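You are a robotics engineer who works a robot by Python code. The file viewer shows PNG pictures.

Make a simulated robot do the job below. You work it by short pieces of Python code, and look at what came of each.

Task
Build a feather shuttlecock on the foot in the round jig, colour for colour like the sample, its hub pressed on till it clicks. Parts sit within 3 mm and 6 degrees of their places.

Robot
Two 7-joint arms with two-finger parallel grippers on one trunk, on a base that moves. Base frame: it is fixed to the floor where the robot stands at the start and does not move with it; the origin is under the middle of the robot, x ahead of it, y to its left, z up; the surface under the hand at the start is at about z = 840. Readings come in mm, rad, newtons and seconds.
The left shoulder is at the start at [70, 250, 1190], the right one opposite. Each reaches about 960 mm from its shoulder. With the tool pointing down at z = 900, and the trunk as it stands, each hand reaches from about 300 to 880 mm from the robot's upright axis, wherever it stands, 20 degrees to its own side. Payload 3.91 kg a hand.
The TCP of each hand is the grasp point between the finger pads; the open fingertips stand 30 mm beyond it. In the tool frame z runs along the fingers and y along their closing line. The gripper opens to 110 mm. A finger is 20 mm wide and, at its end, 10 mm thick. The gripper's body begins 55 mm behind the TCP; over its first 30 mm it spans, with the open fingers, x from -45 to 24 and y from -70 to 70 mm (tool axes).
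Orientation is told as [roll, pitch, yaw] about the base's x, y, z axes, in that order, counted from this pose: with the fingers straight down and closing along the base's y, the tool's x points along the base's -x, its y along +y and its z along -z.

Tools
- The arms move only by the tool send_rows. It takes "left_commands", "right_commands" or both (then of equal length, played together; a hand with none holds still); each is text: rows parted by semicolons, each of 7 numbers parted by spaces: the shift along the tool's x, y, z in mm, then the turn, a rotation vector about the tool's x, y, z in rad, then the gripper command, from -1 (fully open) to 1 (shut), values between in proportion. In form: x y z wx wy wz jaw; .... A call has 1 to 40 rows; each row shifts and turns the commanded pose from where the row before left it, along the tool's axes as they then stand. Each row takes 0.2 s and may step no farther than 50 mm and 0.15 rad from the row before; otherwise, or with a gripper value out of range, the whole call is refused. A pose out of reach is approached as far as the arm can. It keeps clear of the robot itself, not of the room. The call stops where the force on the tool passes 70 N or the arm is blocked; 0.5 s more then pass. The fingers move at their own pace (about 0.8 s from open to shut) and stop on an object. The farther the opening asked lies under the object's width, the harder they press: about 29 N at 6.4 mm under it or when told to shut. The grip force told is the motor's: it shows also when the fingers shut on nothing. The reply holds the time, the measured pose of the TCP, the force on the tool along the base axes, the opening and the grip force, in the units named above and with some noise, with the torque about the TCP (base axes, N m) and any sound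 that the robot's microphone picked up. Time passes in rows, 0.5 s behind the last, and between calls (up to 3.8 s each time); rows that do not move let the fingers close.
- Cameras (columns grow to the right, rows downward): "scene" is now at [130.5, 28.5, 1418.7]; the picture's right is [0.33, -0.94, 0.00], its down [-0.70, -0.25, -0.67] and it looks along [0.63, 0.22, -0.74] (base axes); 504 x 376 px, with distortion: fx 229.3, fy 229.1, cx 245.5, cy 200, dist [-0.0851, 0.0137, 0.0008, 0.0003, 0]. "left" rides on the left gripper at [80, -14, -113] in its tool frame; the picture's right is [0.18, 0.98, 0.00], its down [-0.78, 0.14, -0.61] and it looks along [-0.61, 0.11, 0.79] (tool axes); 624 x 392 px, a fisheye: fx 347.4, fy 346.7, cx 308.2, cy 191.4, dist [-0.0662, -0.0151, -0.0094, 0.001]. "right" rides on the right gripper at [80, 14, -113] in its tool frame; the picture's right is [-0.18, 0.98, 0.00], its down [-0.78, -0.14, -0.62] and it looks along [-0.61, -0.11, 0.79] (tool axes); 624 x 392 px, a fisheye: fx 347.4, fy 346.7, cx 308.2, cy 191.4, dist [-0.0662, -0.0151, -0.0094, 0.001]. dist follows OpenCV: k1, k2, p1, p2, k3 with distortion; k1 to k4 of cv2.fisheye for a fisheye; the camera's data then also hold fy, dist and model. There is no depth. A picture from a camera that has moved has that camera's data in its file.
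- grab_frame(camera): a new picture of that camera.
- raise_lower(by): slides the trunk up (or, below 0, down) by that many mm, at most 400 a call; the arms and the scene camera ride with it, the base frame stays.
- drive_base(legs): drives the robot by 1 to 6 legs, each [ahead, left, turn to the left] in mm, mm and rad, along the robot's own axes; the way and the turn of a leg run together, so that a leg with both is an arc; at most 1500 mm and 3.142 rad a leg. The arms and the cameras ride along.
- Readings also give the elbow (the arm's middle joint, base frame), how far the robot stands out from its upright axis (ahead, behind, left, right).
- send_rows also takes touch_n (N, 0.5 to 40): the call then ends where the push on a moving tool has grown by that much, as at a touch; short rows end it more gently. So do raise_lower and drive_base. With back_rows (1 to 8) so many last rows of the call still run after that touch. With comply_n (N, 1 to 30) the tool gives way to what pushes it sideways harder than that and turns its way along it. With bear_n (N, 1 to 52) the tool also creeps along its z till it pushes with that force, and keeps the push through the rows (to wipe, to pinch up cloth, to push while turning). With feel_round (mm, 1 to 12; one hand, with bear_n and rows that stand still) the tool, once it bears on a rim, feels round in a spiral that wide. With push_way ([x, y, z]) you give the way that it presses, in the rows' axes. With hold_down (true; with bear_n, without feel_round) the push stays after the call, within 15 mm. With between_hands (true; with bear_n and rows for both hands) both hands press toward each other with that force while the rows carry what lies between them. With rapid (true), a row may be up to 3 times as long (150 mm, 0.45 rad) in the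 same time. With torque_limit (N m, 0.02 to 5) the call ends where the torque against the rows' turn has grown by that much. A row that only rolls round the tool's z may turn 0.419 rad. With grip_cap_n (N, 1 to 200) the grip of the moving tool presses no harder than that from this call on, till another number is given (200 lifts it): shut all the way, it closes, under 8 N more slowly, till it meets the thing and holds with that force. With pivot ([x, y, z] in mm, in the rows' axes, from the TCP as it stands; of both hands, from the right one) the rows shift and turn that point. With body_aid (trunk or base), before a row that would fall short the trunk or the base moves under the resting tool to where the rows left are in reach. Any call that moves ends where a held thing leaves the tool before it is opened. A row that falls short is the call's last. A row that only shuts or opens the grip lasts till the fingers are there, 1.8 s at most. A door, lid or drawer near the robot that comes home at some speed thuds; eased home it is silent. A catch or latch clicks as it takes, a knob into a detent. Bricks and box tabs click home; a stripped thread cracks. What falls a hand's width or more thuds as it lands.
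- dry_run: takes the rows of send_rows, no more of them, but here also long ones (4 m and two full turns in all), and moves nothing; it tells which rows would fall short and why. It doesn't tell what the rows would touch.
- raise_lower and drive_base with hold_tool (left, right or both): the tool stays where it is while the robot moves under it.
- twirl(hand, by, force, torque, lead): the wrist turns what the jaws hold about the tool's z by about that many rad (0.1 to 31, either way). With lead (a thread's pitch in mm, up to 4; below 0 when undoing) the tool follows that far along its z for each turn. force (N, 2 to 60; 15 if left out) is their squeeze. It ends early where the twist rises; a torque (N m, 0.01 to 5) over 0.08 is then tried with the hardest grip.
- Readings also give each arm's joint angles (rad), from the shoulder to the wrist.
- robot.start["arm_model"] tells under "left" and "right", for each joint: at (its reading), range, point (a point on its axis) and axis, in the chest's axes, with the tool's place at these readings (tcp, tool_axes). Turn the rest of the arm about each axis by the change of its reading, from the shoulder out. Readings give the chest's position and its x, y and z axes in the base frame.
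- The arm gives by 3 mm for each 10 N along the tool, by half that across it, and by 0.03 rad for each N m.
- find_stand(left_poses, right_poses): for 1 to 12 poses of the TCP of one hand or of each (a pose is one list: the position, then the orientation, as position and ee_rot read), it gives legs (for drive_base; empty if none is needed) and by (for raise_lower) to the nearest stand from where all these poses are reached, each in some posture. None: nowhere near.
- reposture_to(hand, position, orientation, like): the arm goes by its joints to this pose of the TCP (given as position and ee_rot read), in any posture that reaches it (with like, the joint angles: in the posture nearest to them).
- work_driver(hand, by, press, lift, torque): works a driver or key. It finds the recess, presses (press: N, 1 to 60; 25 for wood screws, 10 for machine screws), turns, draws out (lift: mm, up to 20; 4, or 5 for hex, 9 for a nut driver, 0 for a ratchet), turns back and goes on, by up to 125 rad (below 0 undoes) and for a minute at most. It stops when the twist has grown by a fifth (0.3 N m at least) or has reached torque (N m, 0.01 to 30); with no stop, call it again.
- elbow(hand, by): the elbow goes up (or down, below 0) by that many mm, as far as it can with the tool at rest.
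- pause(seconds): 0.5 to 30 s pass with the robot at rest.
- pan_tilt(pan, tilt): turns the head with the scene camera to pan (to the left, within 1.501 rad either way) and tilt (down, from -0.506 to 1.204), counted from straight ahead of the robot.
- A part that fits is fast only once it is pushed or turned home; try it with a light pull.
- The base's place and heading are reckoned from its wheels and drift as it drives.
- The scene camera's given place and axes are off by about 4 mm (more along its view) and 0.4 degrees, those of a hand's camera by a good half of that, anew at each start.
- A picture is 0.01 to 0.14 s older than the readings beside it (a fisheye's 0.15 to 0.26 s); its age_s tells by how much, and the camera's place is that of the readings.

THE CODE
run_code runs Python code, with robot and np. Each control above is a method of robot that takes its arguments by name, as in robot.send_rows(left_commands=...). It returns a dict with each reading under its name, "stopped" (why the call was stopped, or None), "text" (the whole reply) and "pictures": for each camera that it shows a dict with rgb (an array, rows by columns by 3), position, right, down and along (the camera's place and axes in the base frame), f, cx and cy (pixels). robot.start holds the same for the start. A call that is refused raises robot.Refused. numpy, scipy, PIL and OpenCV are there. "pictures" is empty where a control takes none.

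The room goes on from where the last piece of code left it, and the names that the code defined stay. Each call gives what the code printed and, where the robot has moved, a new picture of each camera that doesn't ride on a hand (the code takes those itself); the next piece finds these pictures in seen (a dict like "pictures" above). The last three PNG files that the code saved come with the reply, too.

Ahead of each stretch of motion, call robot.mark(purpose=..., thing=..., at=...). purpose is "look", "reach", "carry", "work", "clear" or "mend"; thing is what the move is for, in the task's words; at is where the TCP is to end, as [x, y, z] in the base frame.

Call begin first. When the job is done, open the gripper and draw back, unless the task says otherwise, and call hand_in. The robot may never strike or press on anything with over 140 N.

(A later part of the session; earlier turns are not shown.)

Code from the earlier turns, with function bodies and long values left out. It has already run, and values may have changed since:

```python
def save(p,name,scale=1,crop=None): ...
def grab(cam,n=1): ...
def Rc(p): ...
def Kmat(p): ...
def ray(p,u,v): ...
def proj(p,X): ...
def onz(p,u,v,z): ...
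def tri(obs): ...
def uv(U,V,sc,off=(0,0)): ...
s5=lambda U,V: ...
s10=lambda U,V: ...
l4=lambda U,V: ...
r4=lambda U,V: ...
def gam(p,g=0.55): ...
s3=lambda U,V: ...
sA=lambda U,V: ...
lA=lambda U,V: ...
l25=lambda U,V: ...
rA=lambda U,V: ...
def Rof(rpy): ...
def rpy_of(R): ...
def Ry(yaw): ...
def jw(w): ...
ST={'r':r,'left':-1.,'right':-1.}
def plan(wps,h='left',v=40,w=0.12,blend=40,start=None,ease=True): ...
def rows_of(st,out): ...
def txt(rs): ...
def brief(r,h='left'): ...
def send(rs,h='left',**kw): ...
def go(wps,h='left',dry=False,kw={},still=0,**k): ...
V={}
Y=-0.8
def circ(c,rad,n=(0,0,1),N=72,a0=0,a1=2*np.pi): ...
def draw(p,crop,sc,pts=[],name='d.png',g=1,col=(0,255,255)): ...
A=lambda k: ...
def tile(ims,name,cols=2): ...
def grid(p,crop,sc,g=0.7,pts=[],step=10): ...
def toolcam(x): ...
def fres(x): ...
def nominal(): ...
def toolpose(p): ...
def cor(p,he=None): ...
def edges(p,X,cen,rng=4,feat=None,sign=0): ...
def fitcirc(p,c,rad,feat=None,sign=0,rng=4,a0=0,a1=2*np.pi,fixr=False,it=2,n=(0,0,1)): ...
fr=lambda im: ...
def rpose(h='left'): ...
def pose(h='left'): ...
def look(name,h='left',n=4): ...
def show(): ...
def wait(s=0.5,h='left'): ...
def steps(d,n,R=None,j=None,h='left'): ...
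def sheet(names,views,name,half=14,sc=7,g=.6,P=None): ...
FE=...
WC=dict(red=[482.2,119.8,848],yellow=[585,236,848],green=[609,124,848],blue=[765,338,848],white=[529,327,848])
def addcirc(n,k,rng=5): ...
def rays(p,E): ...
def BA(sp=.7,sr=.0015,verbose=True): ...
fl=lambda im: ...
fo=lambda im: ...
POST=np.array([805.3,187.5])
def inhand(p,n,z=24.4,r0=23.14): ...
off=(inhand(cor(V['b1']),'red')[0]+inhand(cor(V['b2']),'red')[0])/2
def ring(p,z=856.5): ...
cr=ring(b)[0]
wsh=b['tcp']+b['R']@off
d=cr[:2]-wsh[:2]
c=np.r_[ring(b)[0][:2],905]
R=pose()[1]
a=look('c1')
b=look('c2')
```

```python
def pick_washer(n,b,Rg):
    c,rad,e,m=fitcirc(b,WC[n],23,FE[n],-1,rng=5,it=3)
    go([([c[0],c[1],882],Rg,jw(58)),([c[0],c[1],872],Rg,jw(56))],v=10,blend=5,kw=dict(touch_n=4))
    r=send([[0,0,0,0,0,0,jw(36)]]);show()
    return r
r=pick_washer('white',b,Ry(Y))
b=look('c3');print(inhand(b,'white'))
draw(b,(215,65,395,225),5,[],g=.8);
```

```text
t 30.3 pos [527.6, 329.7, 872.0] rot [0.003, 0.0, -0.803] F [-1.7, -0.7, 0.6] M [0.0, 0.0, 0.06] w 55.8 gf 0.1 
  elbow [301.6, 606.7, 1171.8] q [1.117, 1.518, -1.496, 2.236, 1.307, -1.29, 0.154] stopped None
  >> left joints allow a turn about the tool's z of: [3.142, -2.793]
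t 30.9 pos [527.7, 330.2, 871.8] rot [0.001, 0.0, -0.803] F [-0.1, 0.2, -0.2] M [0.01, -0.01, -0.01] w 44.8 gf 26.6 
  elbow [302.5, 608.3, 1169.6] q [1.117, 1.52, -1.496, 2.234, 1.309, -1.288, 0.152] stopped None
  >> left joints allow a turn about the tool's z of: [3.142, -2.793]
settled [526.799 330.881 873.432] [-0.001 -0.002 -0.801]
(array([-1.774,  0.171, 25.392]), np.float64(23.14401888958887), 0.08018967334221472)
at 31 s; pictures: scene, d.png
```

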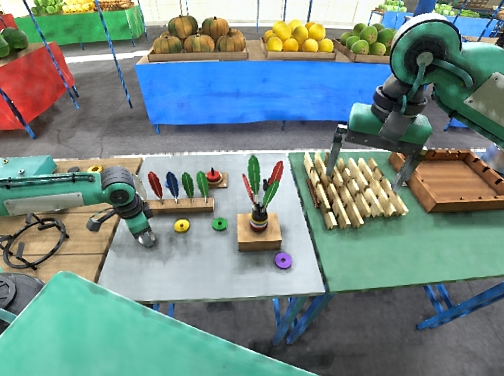

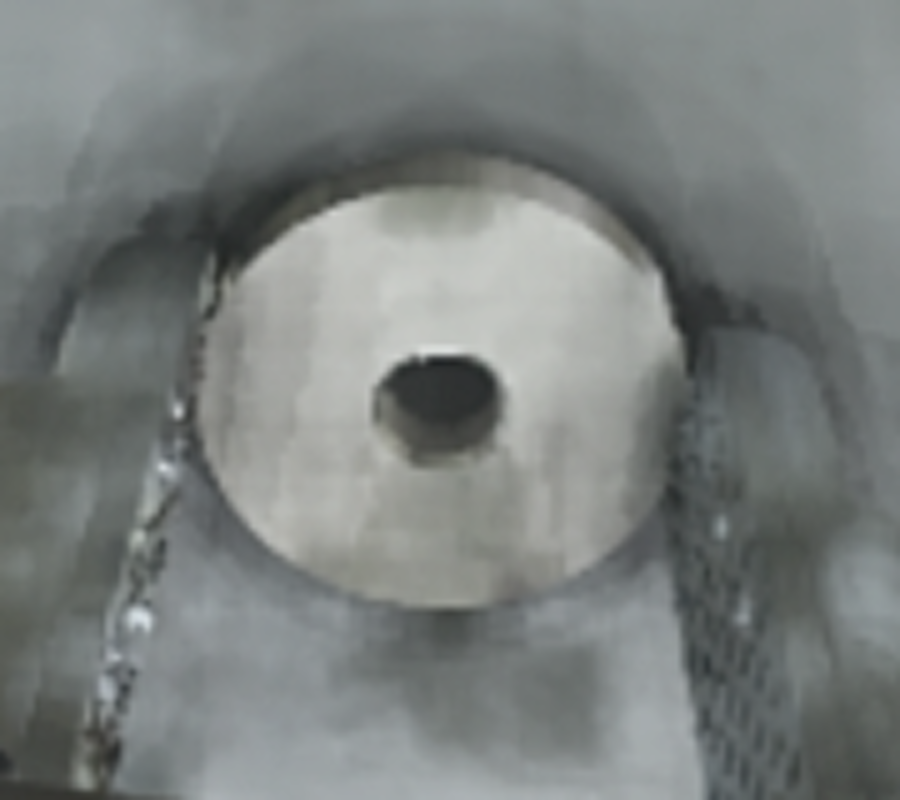

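```python
off=inhand(b,'white')[0]
POST=np.array([805.3,187.5])
def over_post(off): 
    return np.r_[POST,0]-Ry(Y)@[off[0],off[1],0]
tg=over_post(off)
robot.mark(purpose='carry',thing='white washer',at=[tg[0],tg[1],904])
go([([528,330,940],Ry(Y),None),([545,322,1062],Ry(Y),None),([640,275,1072],Ry(Y),None),([790,197,1066],Ry(Y),None),([tg[0],tg[1],1000],Ry(Y),None),([tg[0],tg[1],946],Ry(Y),None)],still=2,blend=35);show()
b=look('c4');o2=inhand(b,'white');print(o2,ring(b))
off=o2[0];d=ring(b)[0][:2]-(b['tcp']+b['R']@off)[:2];print(d)
draw(b,(215,25,395,225),5,[circ(ring(b)[0],33.3),circ(b['tcp']+b['R']@off,23.14)],g=.8);
```

```text
t 34.7 pos [803.8, 189.8, 943.0] rot [0.001, 0.0, -0.803] F [0.5, -0.4, -0.2] M [0.01, -0.01, -0.01] w 44.8 gf 26.6 
  elbow [523.6, 438.3, 1138.9] q [1.386, 0.808, -1.41, 1.4, 1.438, -1.573, -0.019] stopped None
  >> left joints allow a turn about the tool's z of: [2.967, -2.967]
settled [804.227 189.755 943.742] [-0.002  0.    -0.801]
(array([-0.297, -0.133, 25.48 ]), np.float64(24.581797946624423), 0.20986639149013975) (array([805.623, 187.755, 856.5  ]), np.float64(33.271041872321405), 0.07038821339139645, 63)
[ 1.326 -1.668]
at 35 s; pictures: scene, d.png
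```

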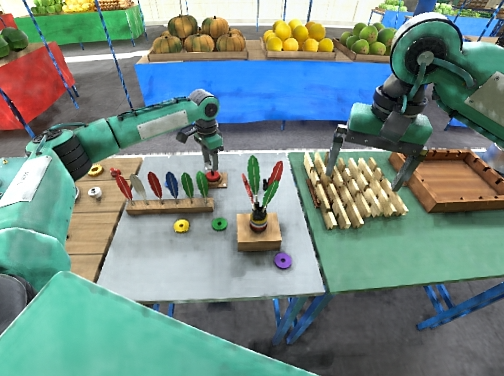

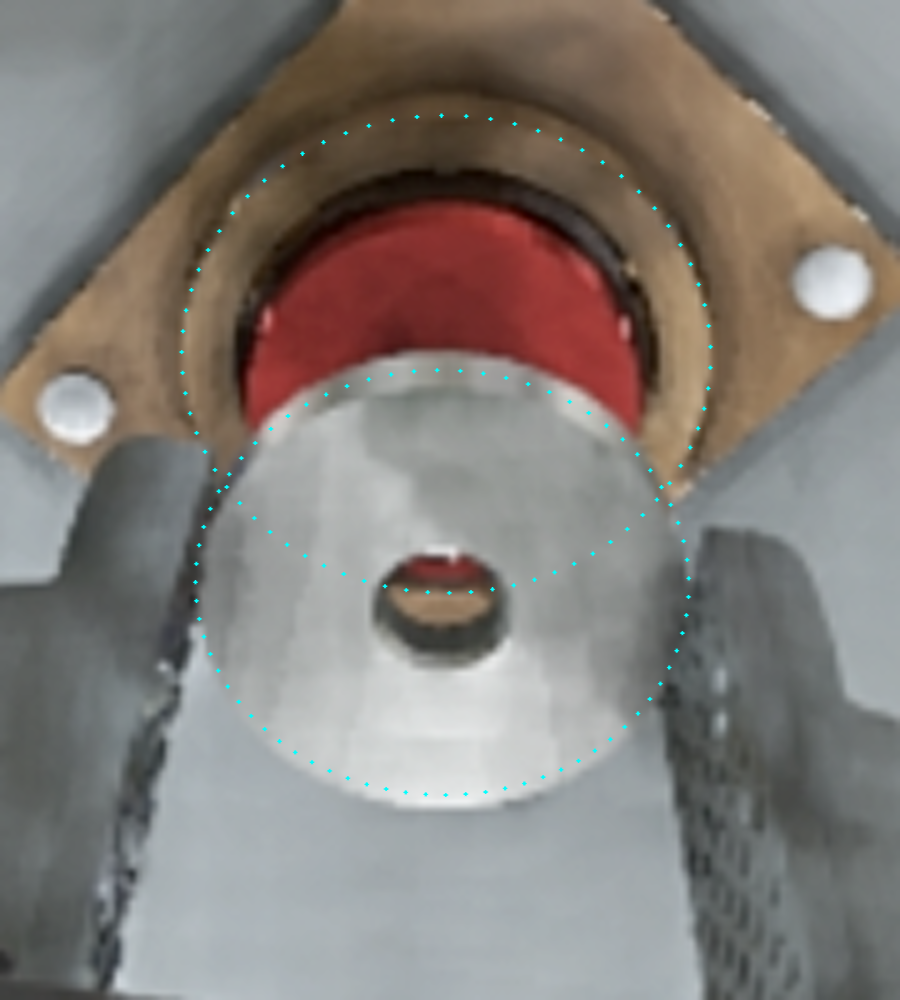

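```python
off=inhand(cor(V['c3']),'white')[0]
def lower_washer(b,off,ztop):
    d=ring(b)[0][:2]-(b['tcp']+b['R']@off)[:2];print('corr',d)
    R=b['R'];zs=ztop+off[2];dz=b['tcp'][2]-zs
    r=send(steps([d[0],d[1],-3],1,R)+steps([0,0,-(dz-6)],int(np.ceil((dz-6)/4.5)),R)+steps([0,0,-8],5,R),touch_n=4);show()
    return r
r=lower_washer(b,off,879)
b=look('c5');print('washer',b['tcp']+b['R']@off)
draw(b,(215,65,395,225),5,[],g=.8);
```

```text
corr [ 0.08  -0.819]
t 36.4 pos [805.4, 188.7, 927.0] rot [0.001, 0.002, -0.803] F [-0.4, 0.8, -0.5] M [0.01, 0.04, 0.0] w 44.8 gf 26.6 
  elbow [524.2, 437.5, 1134.4] q [1.374, 0.801, -1.433, 1.388, 1.435, -1.539, -0.021] stopped stopped in row 6 (left hand): the force on the tool changed by as much as was asked; the commanded pose now lies on the row's line, as far along as the tool got
  >> left joints allow a turn about the tool's z of: [2.967, -2.967]
  >> stopped in row 6 (left hand): the force on the tool changed by as much as was asked; the commanded pose now lies on the row's line, as far along as the tool got
settled [804.765 188.271 928.232] [ 0.    -0.    -0.801]
washer [806.131 187.111 902.84 ]
at 37 s; pictures: scene, d.png
```

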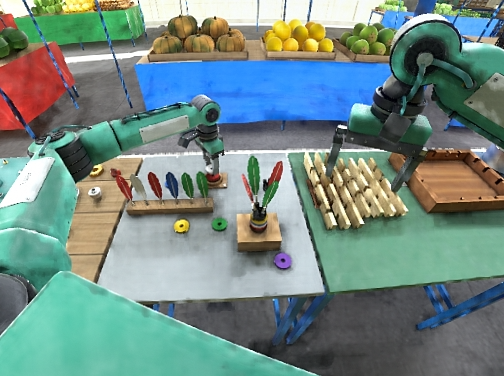

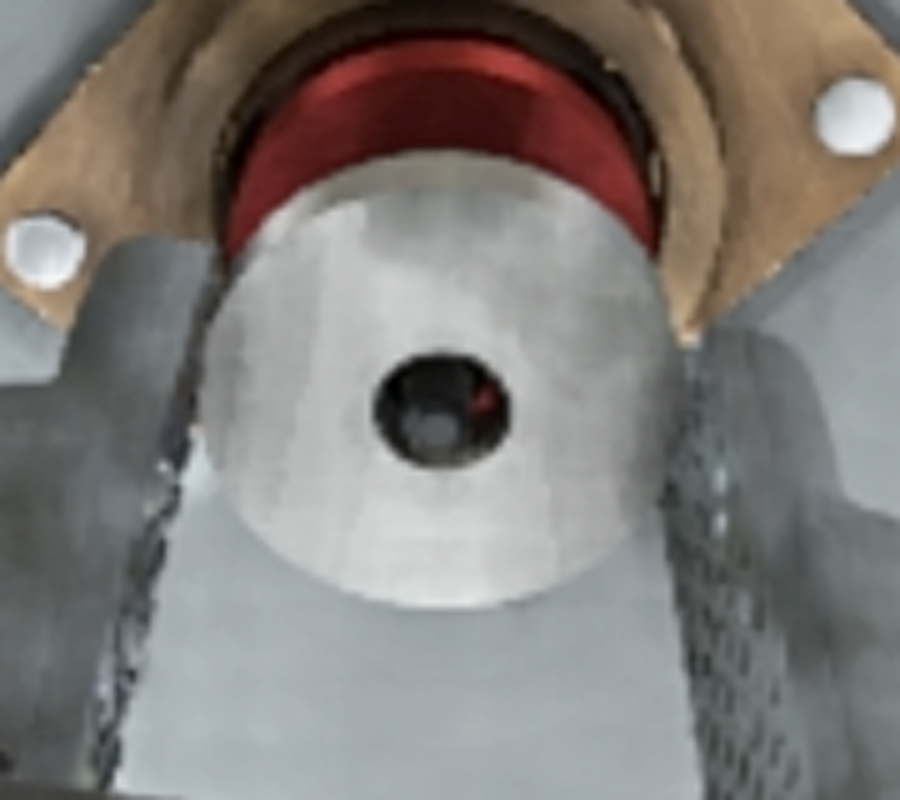

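```python
R=pose()[1];j=ST['left']
r=send([[0,-1.0,0,0,0,0,j]]+steps([0,0,-5],2,R)+steps([0,0,-16],4,R)+steps([0,0,-8],5,R),touch_n=4);show()
b=look('c6');print('washer',b['tcp']+b['R']@off)
draw(b,(215,65,395,225),5,[],g=.8);
```

```text
t 37.8 pos [806.1, 188.8, 927.1] rot [0.001, 0.0, -0.803] F [-0.1, -0.7, 0.7] M [0.0, 0.02, 0.01] w 44.8 gf 26.6 
  elbow [524.2, 437.5, 1134.4] q [1.372, 0.801, -1.429, 1.389, 1.433, -1.541, -0.019] stopped stopped in row 4 (left hand): the force on the tool changed by as much as was asked; the commanded pose now lies on the row's line, as far along as the tool got
  >> left joints allow a turn about the tool's z of: [2.967, -2.967]
  >> stopped in row 4 (left hand): the force on the tool changed by as much as was asked; the commanded pose now lies on the row's line, as far along as the tool got
settled [804.44  187.741 928.03 ] [-0.    -0.    -0.801]
washer [805.801 186.575 902.638]
at 38 s; pictures: scene, d.png
```

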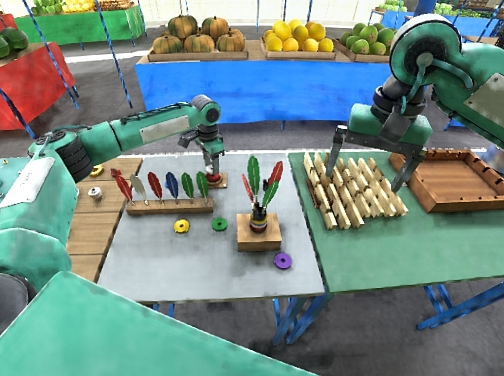

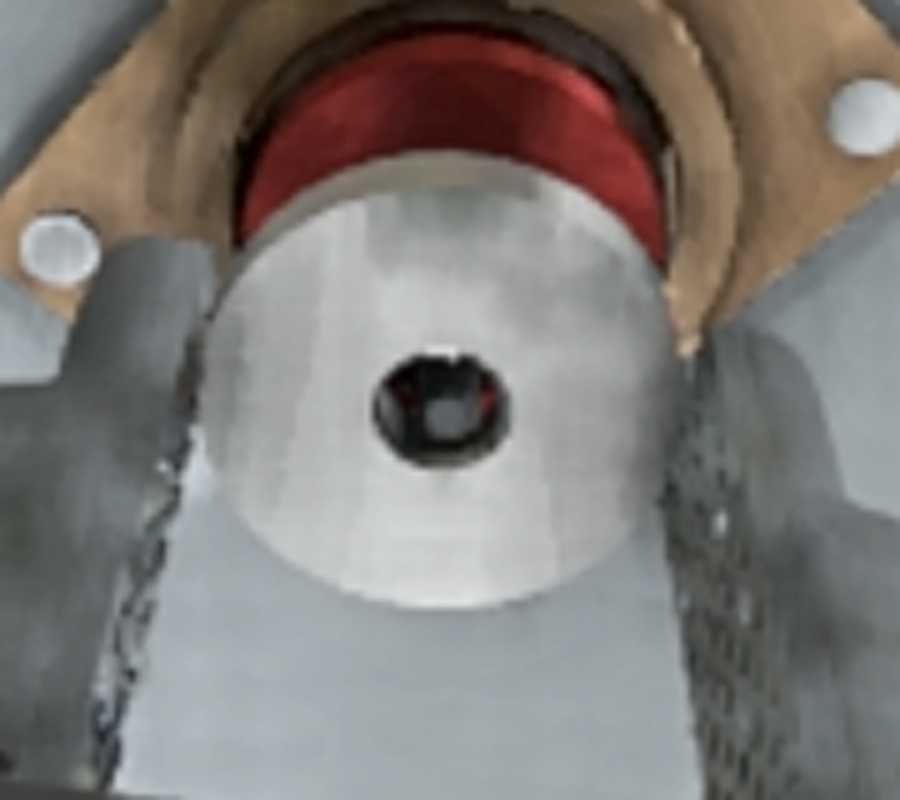

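```python
C6,C5,B5,B4=[cor(V[k]) for k in('c6','c5','b5','b4')]
ims=[]
for p,o in((C5,off),(C6,off),(B4,np.array([-.5,.1,24.1])),(B5,np.array([-.5,.1,24.1]))):
    cr=ring(p);print(cr,p['R'].T@(cr[0]-p['tcp']))
    c=cr[0][:2];w=p['tcp']+p['R']@o
    ims.append(grid(p,(283,128,323,168) if p is not B5 else (268,128,338,198),18 if p is not B5 else 10,.5,[circ(np.r_[c,905],2.3,N=20),circ(np.r_[c,895],5,N=30),circ(w,6,N=50)],step=5))
tile(ims,'a.png')
```

```text
(array([805.032, 186.492, 856.5  ]), np.float64(33.496089768102266), 0.11398154781880976, 51) [-1.437 -1.056 71.732]
(array([805.625, 187.702, 856.5  ]), np.float64(33.220613172003375), 0.12887310959027687, 56) [-0.824  0.837 71.53 ]
(array([805.035, 186.705, 856.5  ]), np.float64(33.35976371649473), 0.11804618774453246, 84) [-1.573  0.413 74.986]
(array([801.93 , 190.957, 856.5  ]), np.float64(31.266590562668135), 0.11881190382364792, 41) [ 4.99  -0.595 38.744]
at 38 s; pictures: a.png
```

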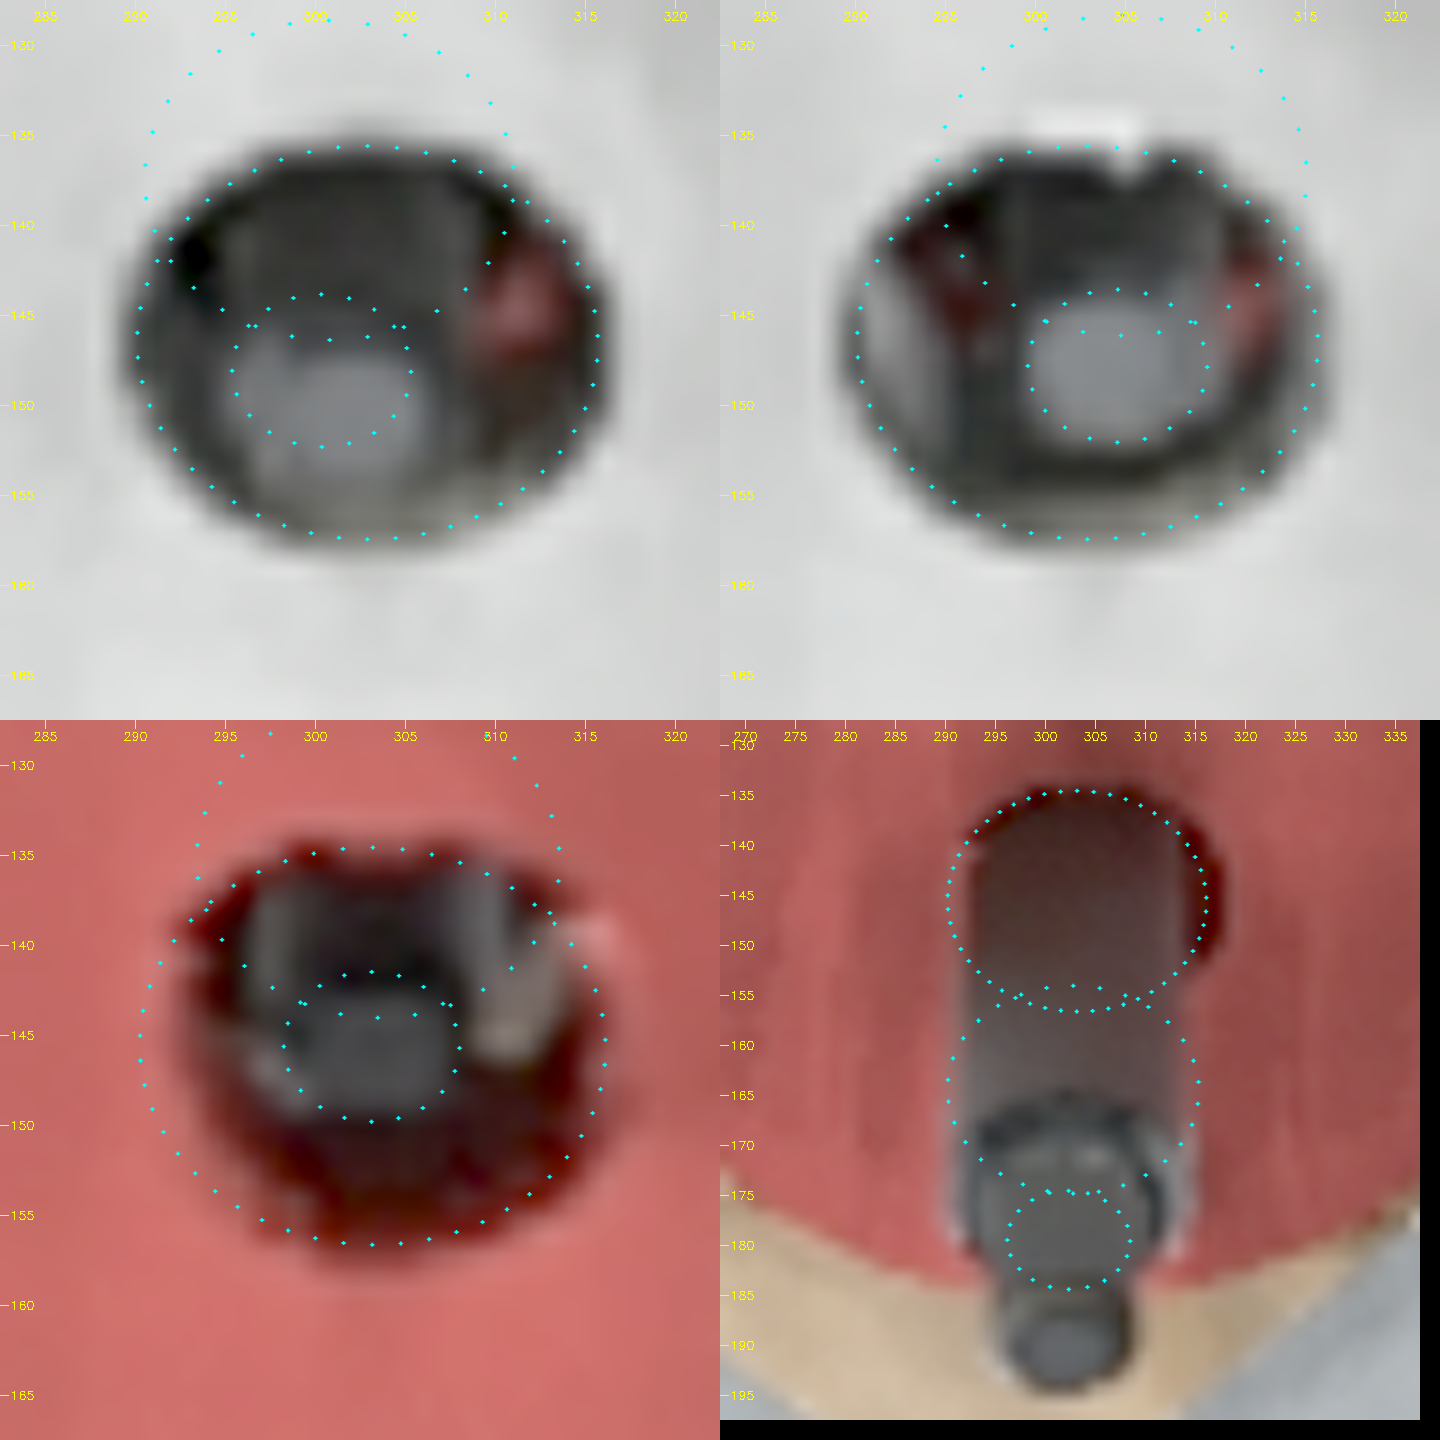

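```python
R=pose()[1];j=ST['left']
r=send([[0.7,0.5,-0.5,0,0,0,j]]+steps([0,0,-4],3,R)+steps([0,0,-17],4,R)+steps([0,0,-8],5,R),touch_n=5);show()
b=look('c7');print('washer',b['tcp']+b['R']@off)
draw(b,(215,65,395,225),5,[],g=.8);
```

```text
t 39.5 pos [804.9, 187.0, 927.3] rot [0.001, 0.002, -0.803] F [0.8, 0.1, 0.7] M [0.01, -0.01, -0.02] w 44.8 gf 26.2 
  elbow [524.0, 434.5, 1131.1] q [1.368, 0.801, -1.428, 1.391, 1.429, -1.541, -0.017] stopped stopped in row 6 (left hand): the force on the tool changed by as much as was asked; the commanded pose now lies on the row's line, as far along as the tool got
  >> left joints allow a turn about the tool's z of: [2.967, -2.967]
  >> stopped in row 6 (left hand): the force on the tool changed by as much as was asked; the commanded pose now lies on the row's line, as far along as the tool got
settled [804.237 188.021 927.326] [ 0.002  0.    -0.801]
washer [805.577 186.897 902.058]
at 40 s; pictures: scene, d.png
```

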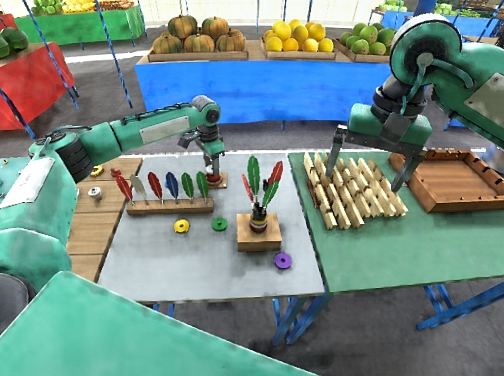

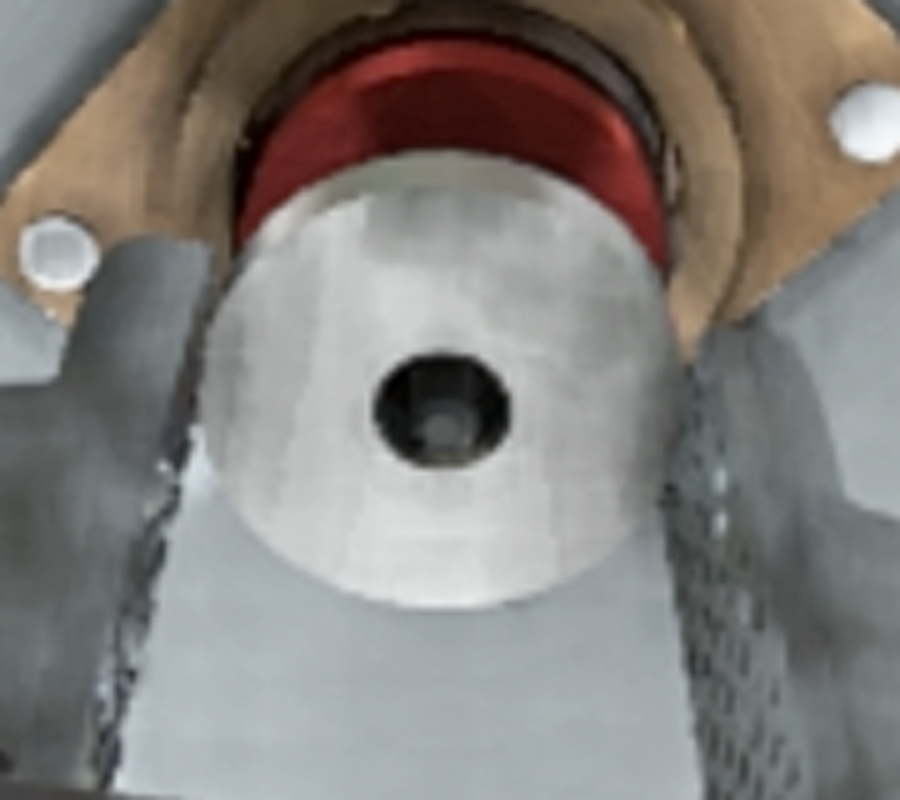

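```python
def tcam(p): 
    q=dict(p);q['position']=p['R'].T@(p['position']-p['tcp']);q['right'],q['down'],q['along']=Rc(p)@p['R'];return q
T5=tcam(B5)
e=onz(T5,303,135.4,24);l=onz(T5,292.3,146,24);rr=onz(T5,313.6,146,24);print(e,l,rr,onz(T5,303,134.2,24),onz(T5,318.3,146,24))
for z in(-8,-10,-12,-14): print(z,B5['tcp'][2]-z,onz(T5,302,190.3,z))
for z in(-2,-4,-6,-8): print(z,B5['tcp'][2]-z,onz(T5,302.3,176,z))
C7=cor(V['c7']);cr=ring(C7);print(cr,C7['R'].T@(cr[0]-C7['tcp']))
c=cr[0][:2];w=C7['tcp']+C7['R']@off
tile([grid(C7,(283,128,323,168),18,.5,[circ(np.r_[c,905],2.3,N=20),circ(w,6,N=50)],step=5),grid(C7,(240,85,360,205),6,.8,[circ(w,23.14),circ(w-[0,0,7.5],23.14)])],'a.png')
```

```text
[ 5.01  -0.956 24.   ] [-1.438 -4.863 24.   ] [ 0.336  4.848 24.   ] [ 5.629 -1.065 24.   ] [ 0.738  6.989 24.   ]
-8 903.2669930475421 [-1.657  0.279 -8.   ]
-10 905.2669930475421 [ -0.115   0.046 -10.   ]
-12 907.2669930475421 [  1.428  -0.187 -12.   ]
-14 909.2669930475421 [  2.97  -0.42 -14.  ]
-2 897.2669930475421 [ 0.881 -0.136 -2.   ]
-4 899.2669930475421 [ 2.296 -0.349 -4.   ]
-6 901.2669930475421 [ 3.711 -0.562 -6.   ]
-8 903.2669930475421 [ 5.127 -0.775 -8.   ]
(array([806.009, 187.973, 856.5  ]), np.float64(33.554085367272066), 0.13343619915886862, 52) [-1.295  1.111 70.953]
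at 40 s; pictures: a.png
```

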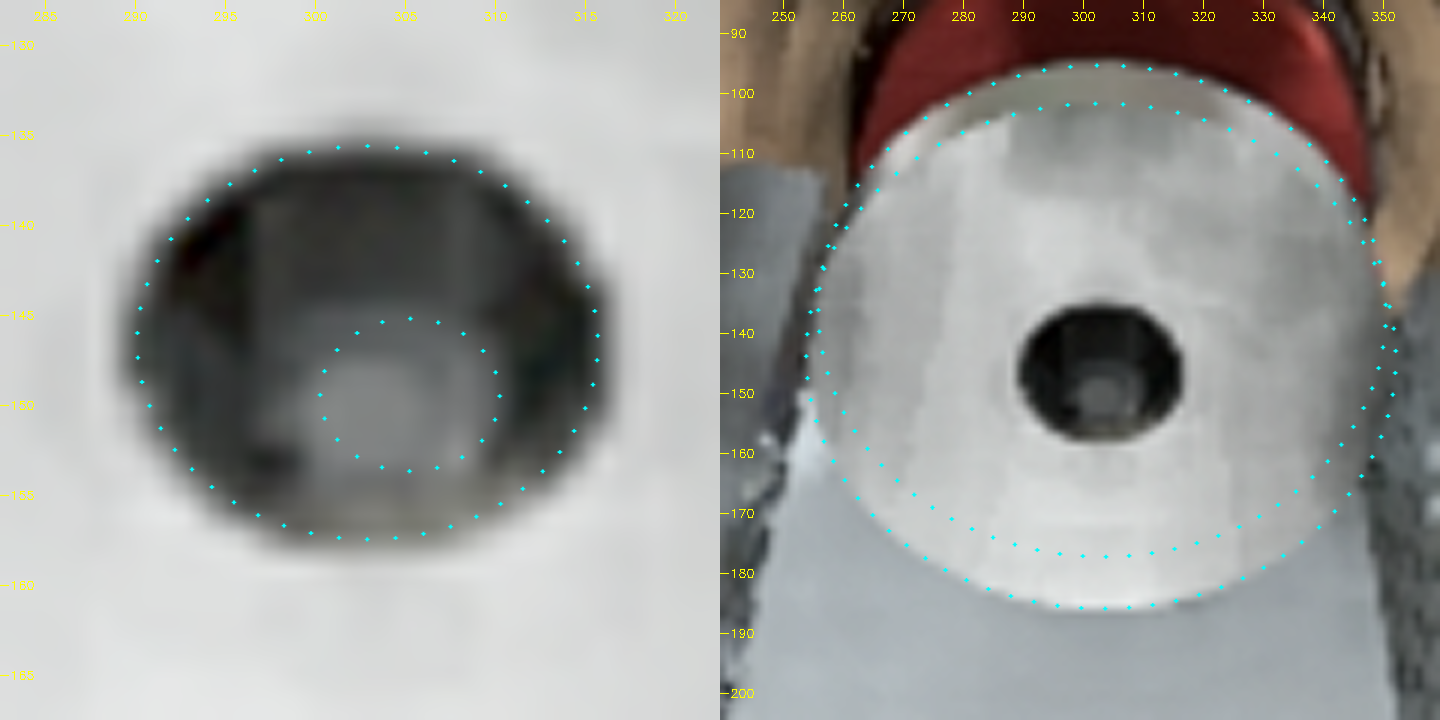

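```python
R=pose()[1];j=ST['left']
r=send(steps([0,0,-4],2,R)+steps([0,0,-16],4,R)+steps([0,0,-8],5,R),touch_n=7);show()
b=look('c8');print('washer',b['tcp']+b['R']@off)
draw(b,(215,65,395,225),5,[],g=.8);
```

```text
t 42.5 pos [802.7, 188.3, 904.6] rot [0.001, 0.0, -0.803] F [0.4, -0.8, 1.2] M [-0.05, 0.03, -0.01] w 44.8 gf 26.7 
  elbow [526.3, 431.3, 1125.9] q [1.333, 0.794, -1.429, 1.379, 1.41, -1.508, -0.024] stopped stopped in row 11 (left hand): the force on the tool changed by as much as was asked; the commanded pose now lies on the row's line, as far along as the tool got
  >> left joints allow a turn about the tool's z of: [2.967, -2.967]
  >> stopped in row 11 (left hand): the force on the tool changed by as much as was asked; the commanded pose now lies on the row's line, as far along as the tool got
settled [804.217 188.576 904.233] [ 0.002 -0.    -0.8  ]
washer [805.608 187.451 878.841]
at 42 s; pictures: scene, d.png
```

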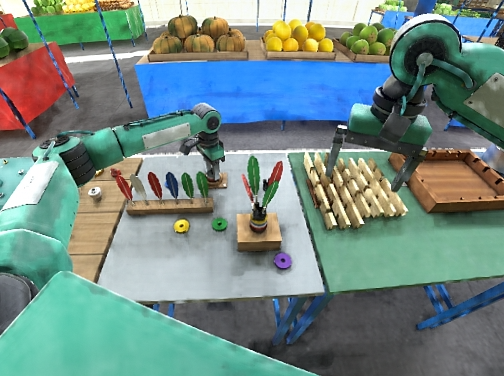

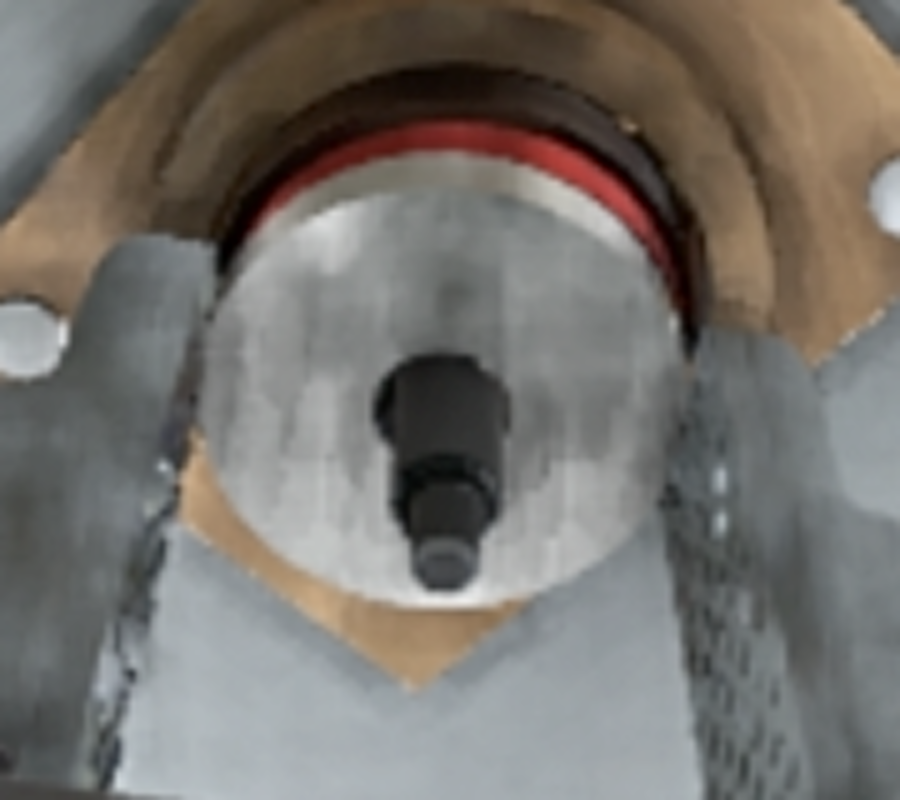

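```python
robot.mark(purpose='clear',thing='white washer',at=[805,188,950])
r=send([[0,0,0,0,0,0,jw(62)]])
robot.mark(purpose='reach',thing='blue washer',at=[768.1,338.3,872])
go([([804.5,188.5,958],Ry(Y),jw(64)),([770,333,950],Ry(Y),None),([768.1,338.3,900],Ry(Y),None)],still=2,blend=20,v=32);show()
b=look('d1')
print(fitcirc(b,WC['blue'],23,FE['blue'],-1,rng=5,it=3))
save(b,'b.png',2)
```

```text
t 43.0 pos [802.9, 188.7, 904.2] rot [0.0, -0.001, -0.801] F [-0.1, 0.4, 0.2] M [0.02, -0.01, 0.01] w 62.1 gf 0.0 
  elbow [522.5, 432.3, 1123.8] q [1.333, 0.796, -1.428, 1.377, 1.412, -1.508, -0.024] stopped None
  >> left joints allow a turn about the tool's z of: [2.967, -2.967]
t 45.5 pos [766.5, 336.8, 900.6] rot [0.003, 0.008, -0.797] F [-1.0, 0.1, -0.2] M [0.03, 0.0, 0.0] w 64.0 gf 0.0 
  elbow [447.3, 525.5, 1131.9] q [1.274, 1.091, -1.395, 1.487, 1.436, -1.473, -0.204] stopped None
  >> left joints allow a turn about the tool's z of: [2.793, -3.142]
settled [767.459 337.095 901.124] [ 0.001  0.002 -0.795]
(array([768.574, 338.998, 848.   ]), np.float64(23.05048234872617), 0.0625793180959846, 90)
at 46 s; pictures: scene, b.png
```

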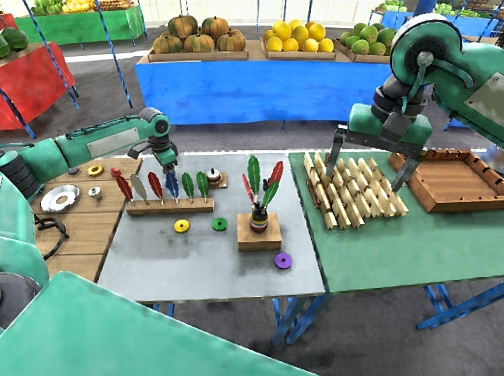

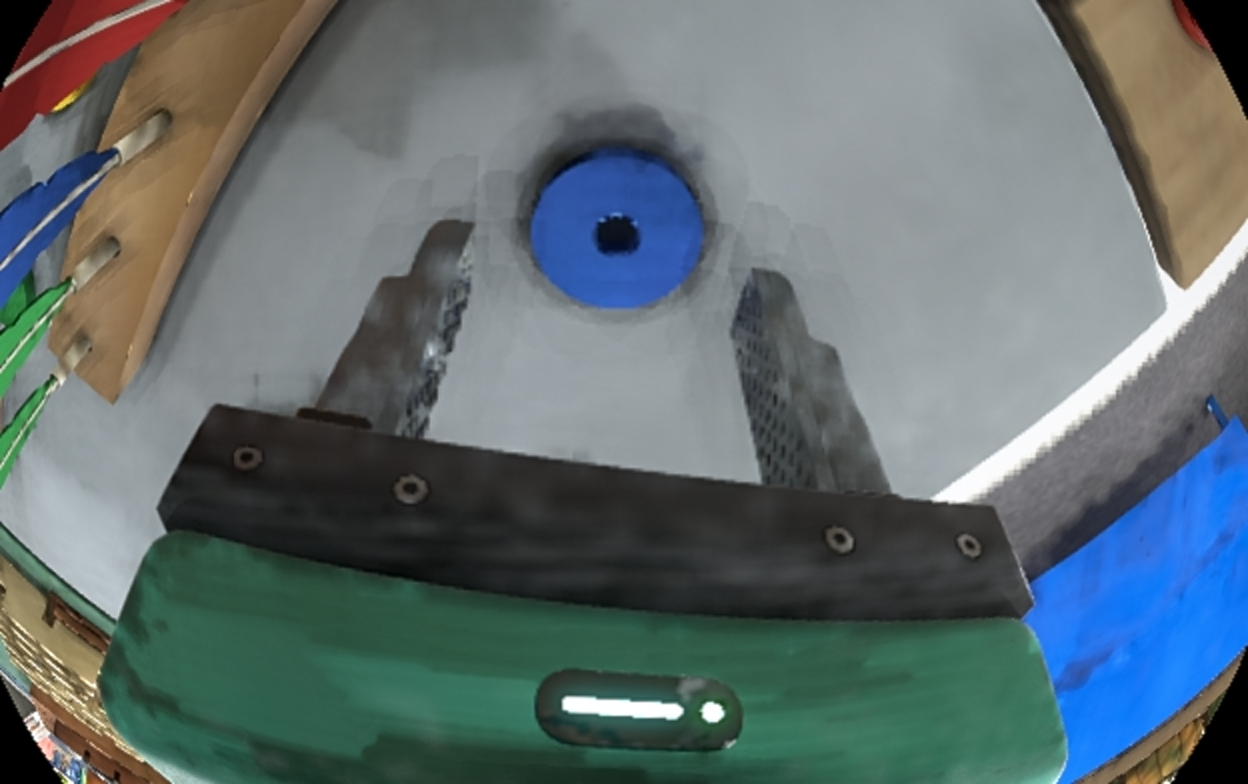

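```python
r=pick_washer('blue',b,Ry(Y))
b=look('d2');o=inhand(b,'blue');print(o)
assert 43<r['left_grip_width']<47 and abs(o[0][0])<5
off=o[0];POST=np.array([805.5,187.5]);tg=over_post(off)
robot.mark(purpose='carry',thing='blue washer',at=[tg[0],tg[1],911])
go([([769,337,945],Ry(Y),None),([795,230,965],Ry(Y),None),([tg[0],tg[1],962],Ry(Y),None),([tg[0],tg[1],910+off[2]],Ry(Y),None)],still=2,blend=18,v=30);show()
b=look('d3');w=b['tcp']+b['R']@off;print(w,ring(b))
tile([grid(b,(283,126,323,166),18,.5,[circ(np.r_[w[:2],905.3],2.3,N=20),circ(w,6,N=50)],step=5),grid(b,(240,85,360,205),6,.8,[circ(w,23.14)])],'a.png')
```

```text
t 47.2 pos [768.4, 339.4, 872.0] rot [0.006, 0.0, -0.798] F [-1.0, -1.4, 0.1] M [0.01, -0.01, 0.01] w 56.1 gf 0.0 
  elbow [449.2, 522.2, 1125.6] q [1.26, 1.084, -1.443, 1.464, 1.435, -1.405, -0.215] stopped None
  >> left joints allow a turn about the tool's z of: [2.793, -3.142]
t 48.4 pos [768.4, 339.2, 871.7] rot [0.001, 0.003, -0.797] F [-0.1, 0.5, -0.5] M [-0.01, -0.01, 0.04] w 43.1 gf 28.9 
  elbow [449.0, 521.9, 1127.2] q [1.258, 1.084, -1.442, 1.463, 1.436, -1.405, -0.216] stopped None
  >> left joints allow a turn about the tool's z of: [2.793, -3.142]
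settled [768.791 339.279 871.692] [ 0.002 -0.001 -0.798]
(array([-1.319,  0.266, 23.09 ]), np.float64(23.13719893545296), 0.1368718771115347)
t 51.1 pos [804.6, 187.9, 933.8] rot [0.001, 0.002, -0.804] F [-0.3, -0.2, 0.0] M [0.01, -0.08, 0.01] w 43.1 gf 28.6 
  elbow [525.7, 435.4, 1132.9] q [1.36, 0.799, -1.401, 1.393, 1.421, -1.559, -0.021] stopped None
  >> left joints allow a turn about the tool's z of: [2.967, -2.967]
settled [804.053 189.082 933.689] [-0.001  0.    -0.804]
[805.148 188.306 910.598] (array([806.118, 189.392, 856.5  ]), np.float64(33.15127142558359), 0.15096146593224802, 61)
at 51 s; pictures: scene, a.png
```

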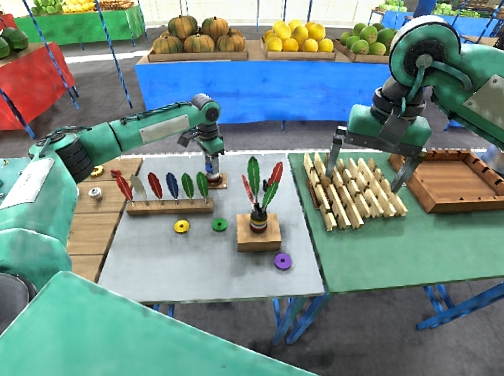

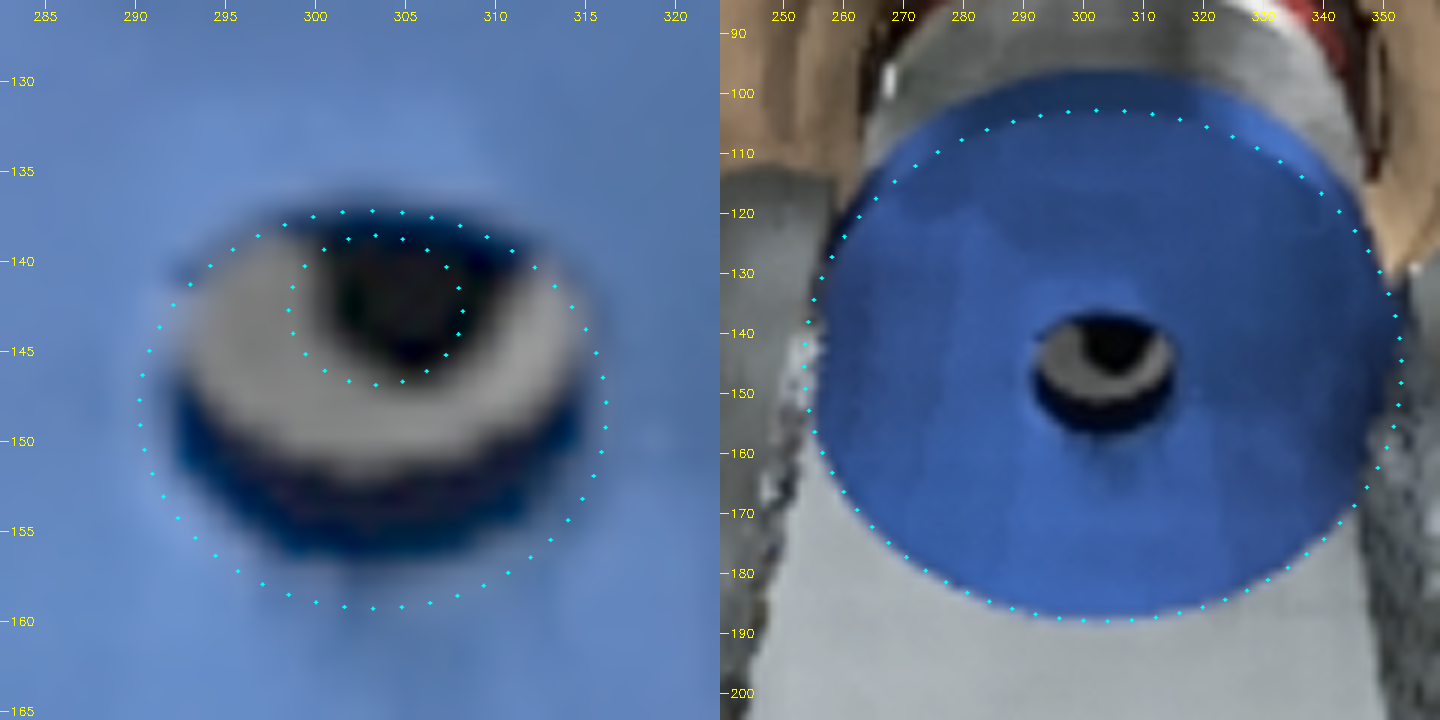

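```python
R=pose()[1];j=ST['left']
r=send([[0,0.8,1.5,0,0,0,j]]+steps([0,0,-8],3,R)+steps([0,0,-11],3,R)+steps([0,0,-8],5,R),touch_n=7);show()
b=look('d4');print('washer',b['tcp']+b['R']@off)
draw(b,(215,65,395,225),5,[],g=.8);
```

```text
t 54.2 pos [805.5, 189.4, 909.6] rot [0.001, -0.002, -0.804] F [-0.3, -0.4, 0.6] M [-0.01, -0.03, -0.04] w 43.1 gf 28.5 
  elbow [522.3, 433.3, 1122.6] q [1.325, 0.796, -1.403, 1.381, 1.4, -1.524, -0.028] stopped stopped in row 12 (left hand): the force on the tool changed by as much as was asked; the commanded pose now lies on the row's line, as far along as the tool got
  >> left joints allow a turn about the tool's z of: [2.967, -2.967]
  >> stopped in row 12 (left hand): the force on the tool changed by as much as was asked; the commanded pose now lies on the row's line, as far along as the tool got
settled [803.391 188.465 910.835] [ 0.001 -0.003 -0.803]
washer [804.553 187.664 887.749]
at 54 s; pictures: scene, d.png
```

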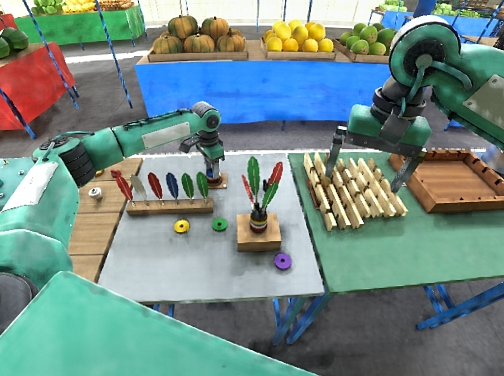

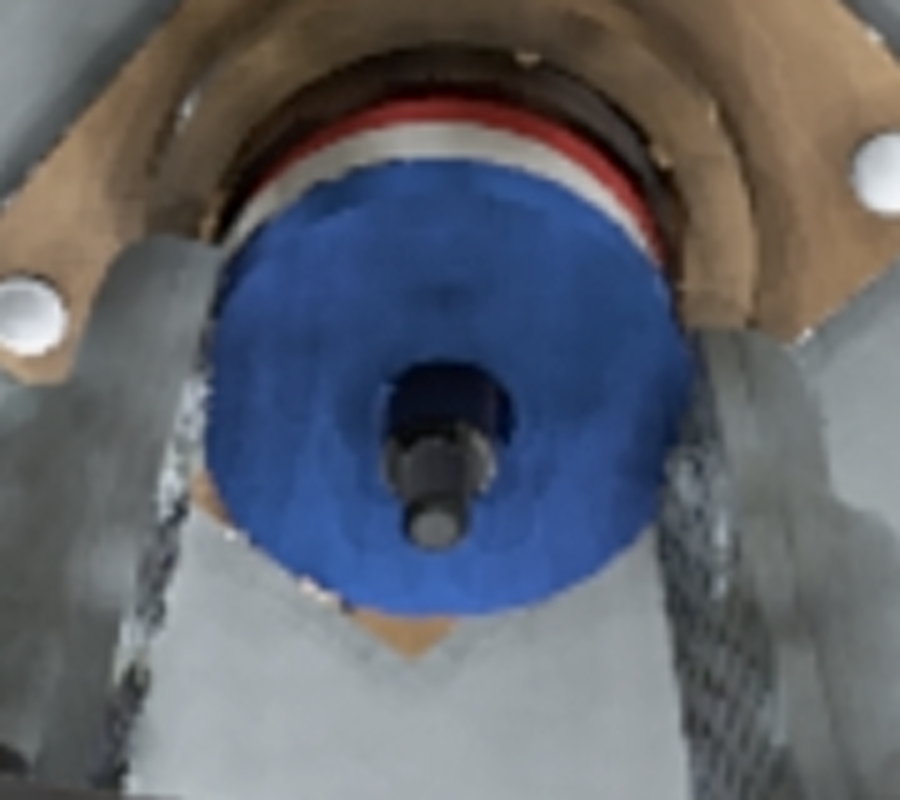

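```python
robot.mark(purpose='clear',thing='blue washer',at=[805,188,960])
r=send([[0,0,0,0,0,0,jw(62)]])
robot.mark(purpose='reach',thing='yellow washer',at=[587,238.5,872])
YR=0.19
go([([804,188.5,960],Ry(Y),jw(64)),([790,195,1062],Ry(Y+.15),None),([660,225,1070],Ry(-0.1),None),([595,237,1064],Ry(YR),None)],still=2,blend=30);show()
a=look('e1')
go([([586,238.5,1035],Ry(YR),None),([586,238.5,900],Ry(YR),None)],still=2,blend=15,v=32);show()
b=look('e2')
print(fitcirc(b,WC['yellow'],23,FE['yellow'],-1,rng=5,it=3))
save(a,'a.png',2);save(b,'b.png',2)
```

```text
t 54.7 pos [804.2, 189.0, 909.7] rot [0.001, -0.002, -0.804] F [-0.5, 0.2, 0.0] M [0.0, -0.03, 0.01] w 61.9 gf 0.1 
  elbow [520.9, 434.2, 1122.3] q [1.323, 0.798, -1.403, 1.384, 1.401, -1.524, -0.028] stopped None
  >> left joints allow a turn about the tool's z of: [2.967, -2.967]
t 57.9 pos [596.7, 236.7, 1063.3] rot [0.002, 0.004, 0.187] F [-0.4, 0.9, 0.8] M [0.0, 0.01, -0.03] w 63.9 gf 0.1 
  elbow [416.1, 550.1, 1178.3] q [1.445, 1.211, -1.241, 2.128, 1.648, -1.775, 1.306] stopped None
  >> left joints allow a turn about the tool's z of: [4.189, -1.571]
settled [ 596.277  236.31  1064.094] [0.001 0.004 0.189]
t 59.7 pos [585.9, 240.5, 898.4] rot [-0.001, -0.003, 0.187] F [0.4, -0.5, 0.3] M [0.01, 0.02, 0.04] w 63.9 gf 0.0 
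  elbow [399.7, 557.0, 1135.4] q [1.199, 1.236, -1.431, 2.14, 1.347, -1.456, 1.297] stopped None
  >> left joints allow a turn about the tool's z of: [4.189, -1.745]
settled [585.706 239.575 900.409] [-0.001 -0.004  0.189]
(array([588.721, 237.516, 848.   ]), np.float64(23.25922221585285), 0.12455447440439471, 90)
at 60 s; pictures: scene, a.png, b.png
```

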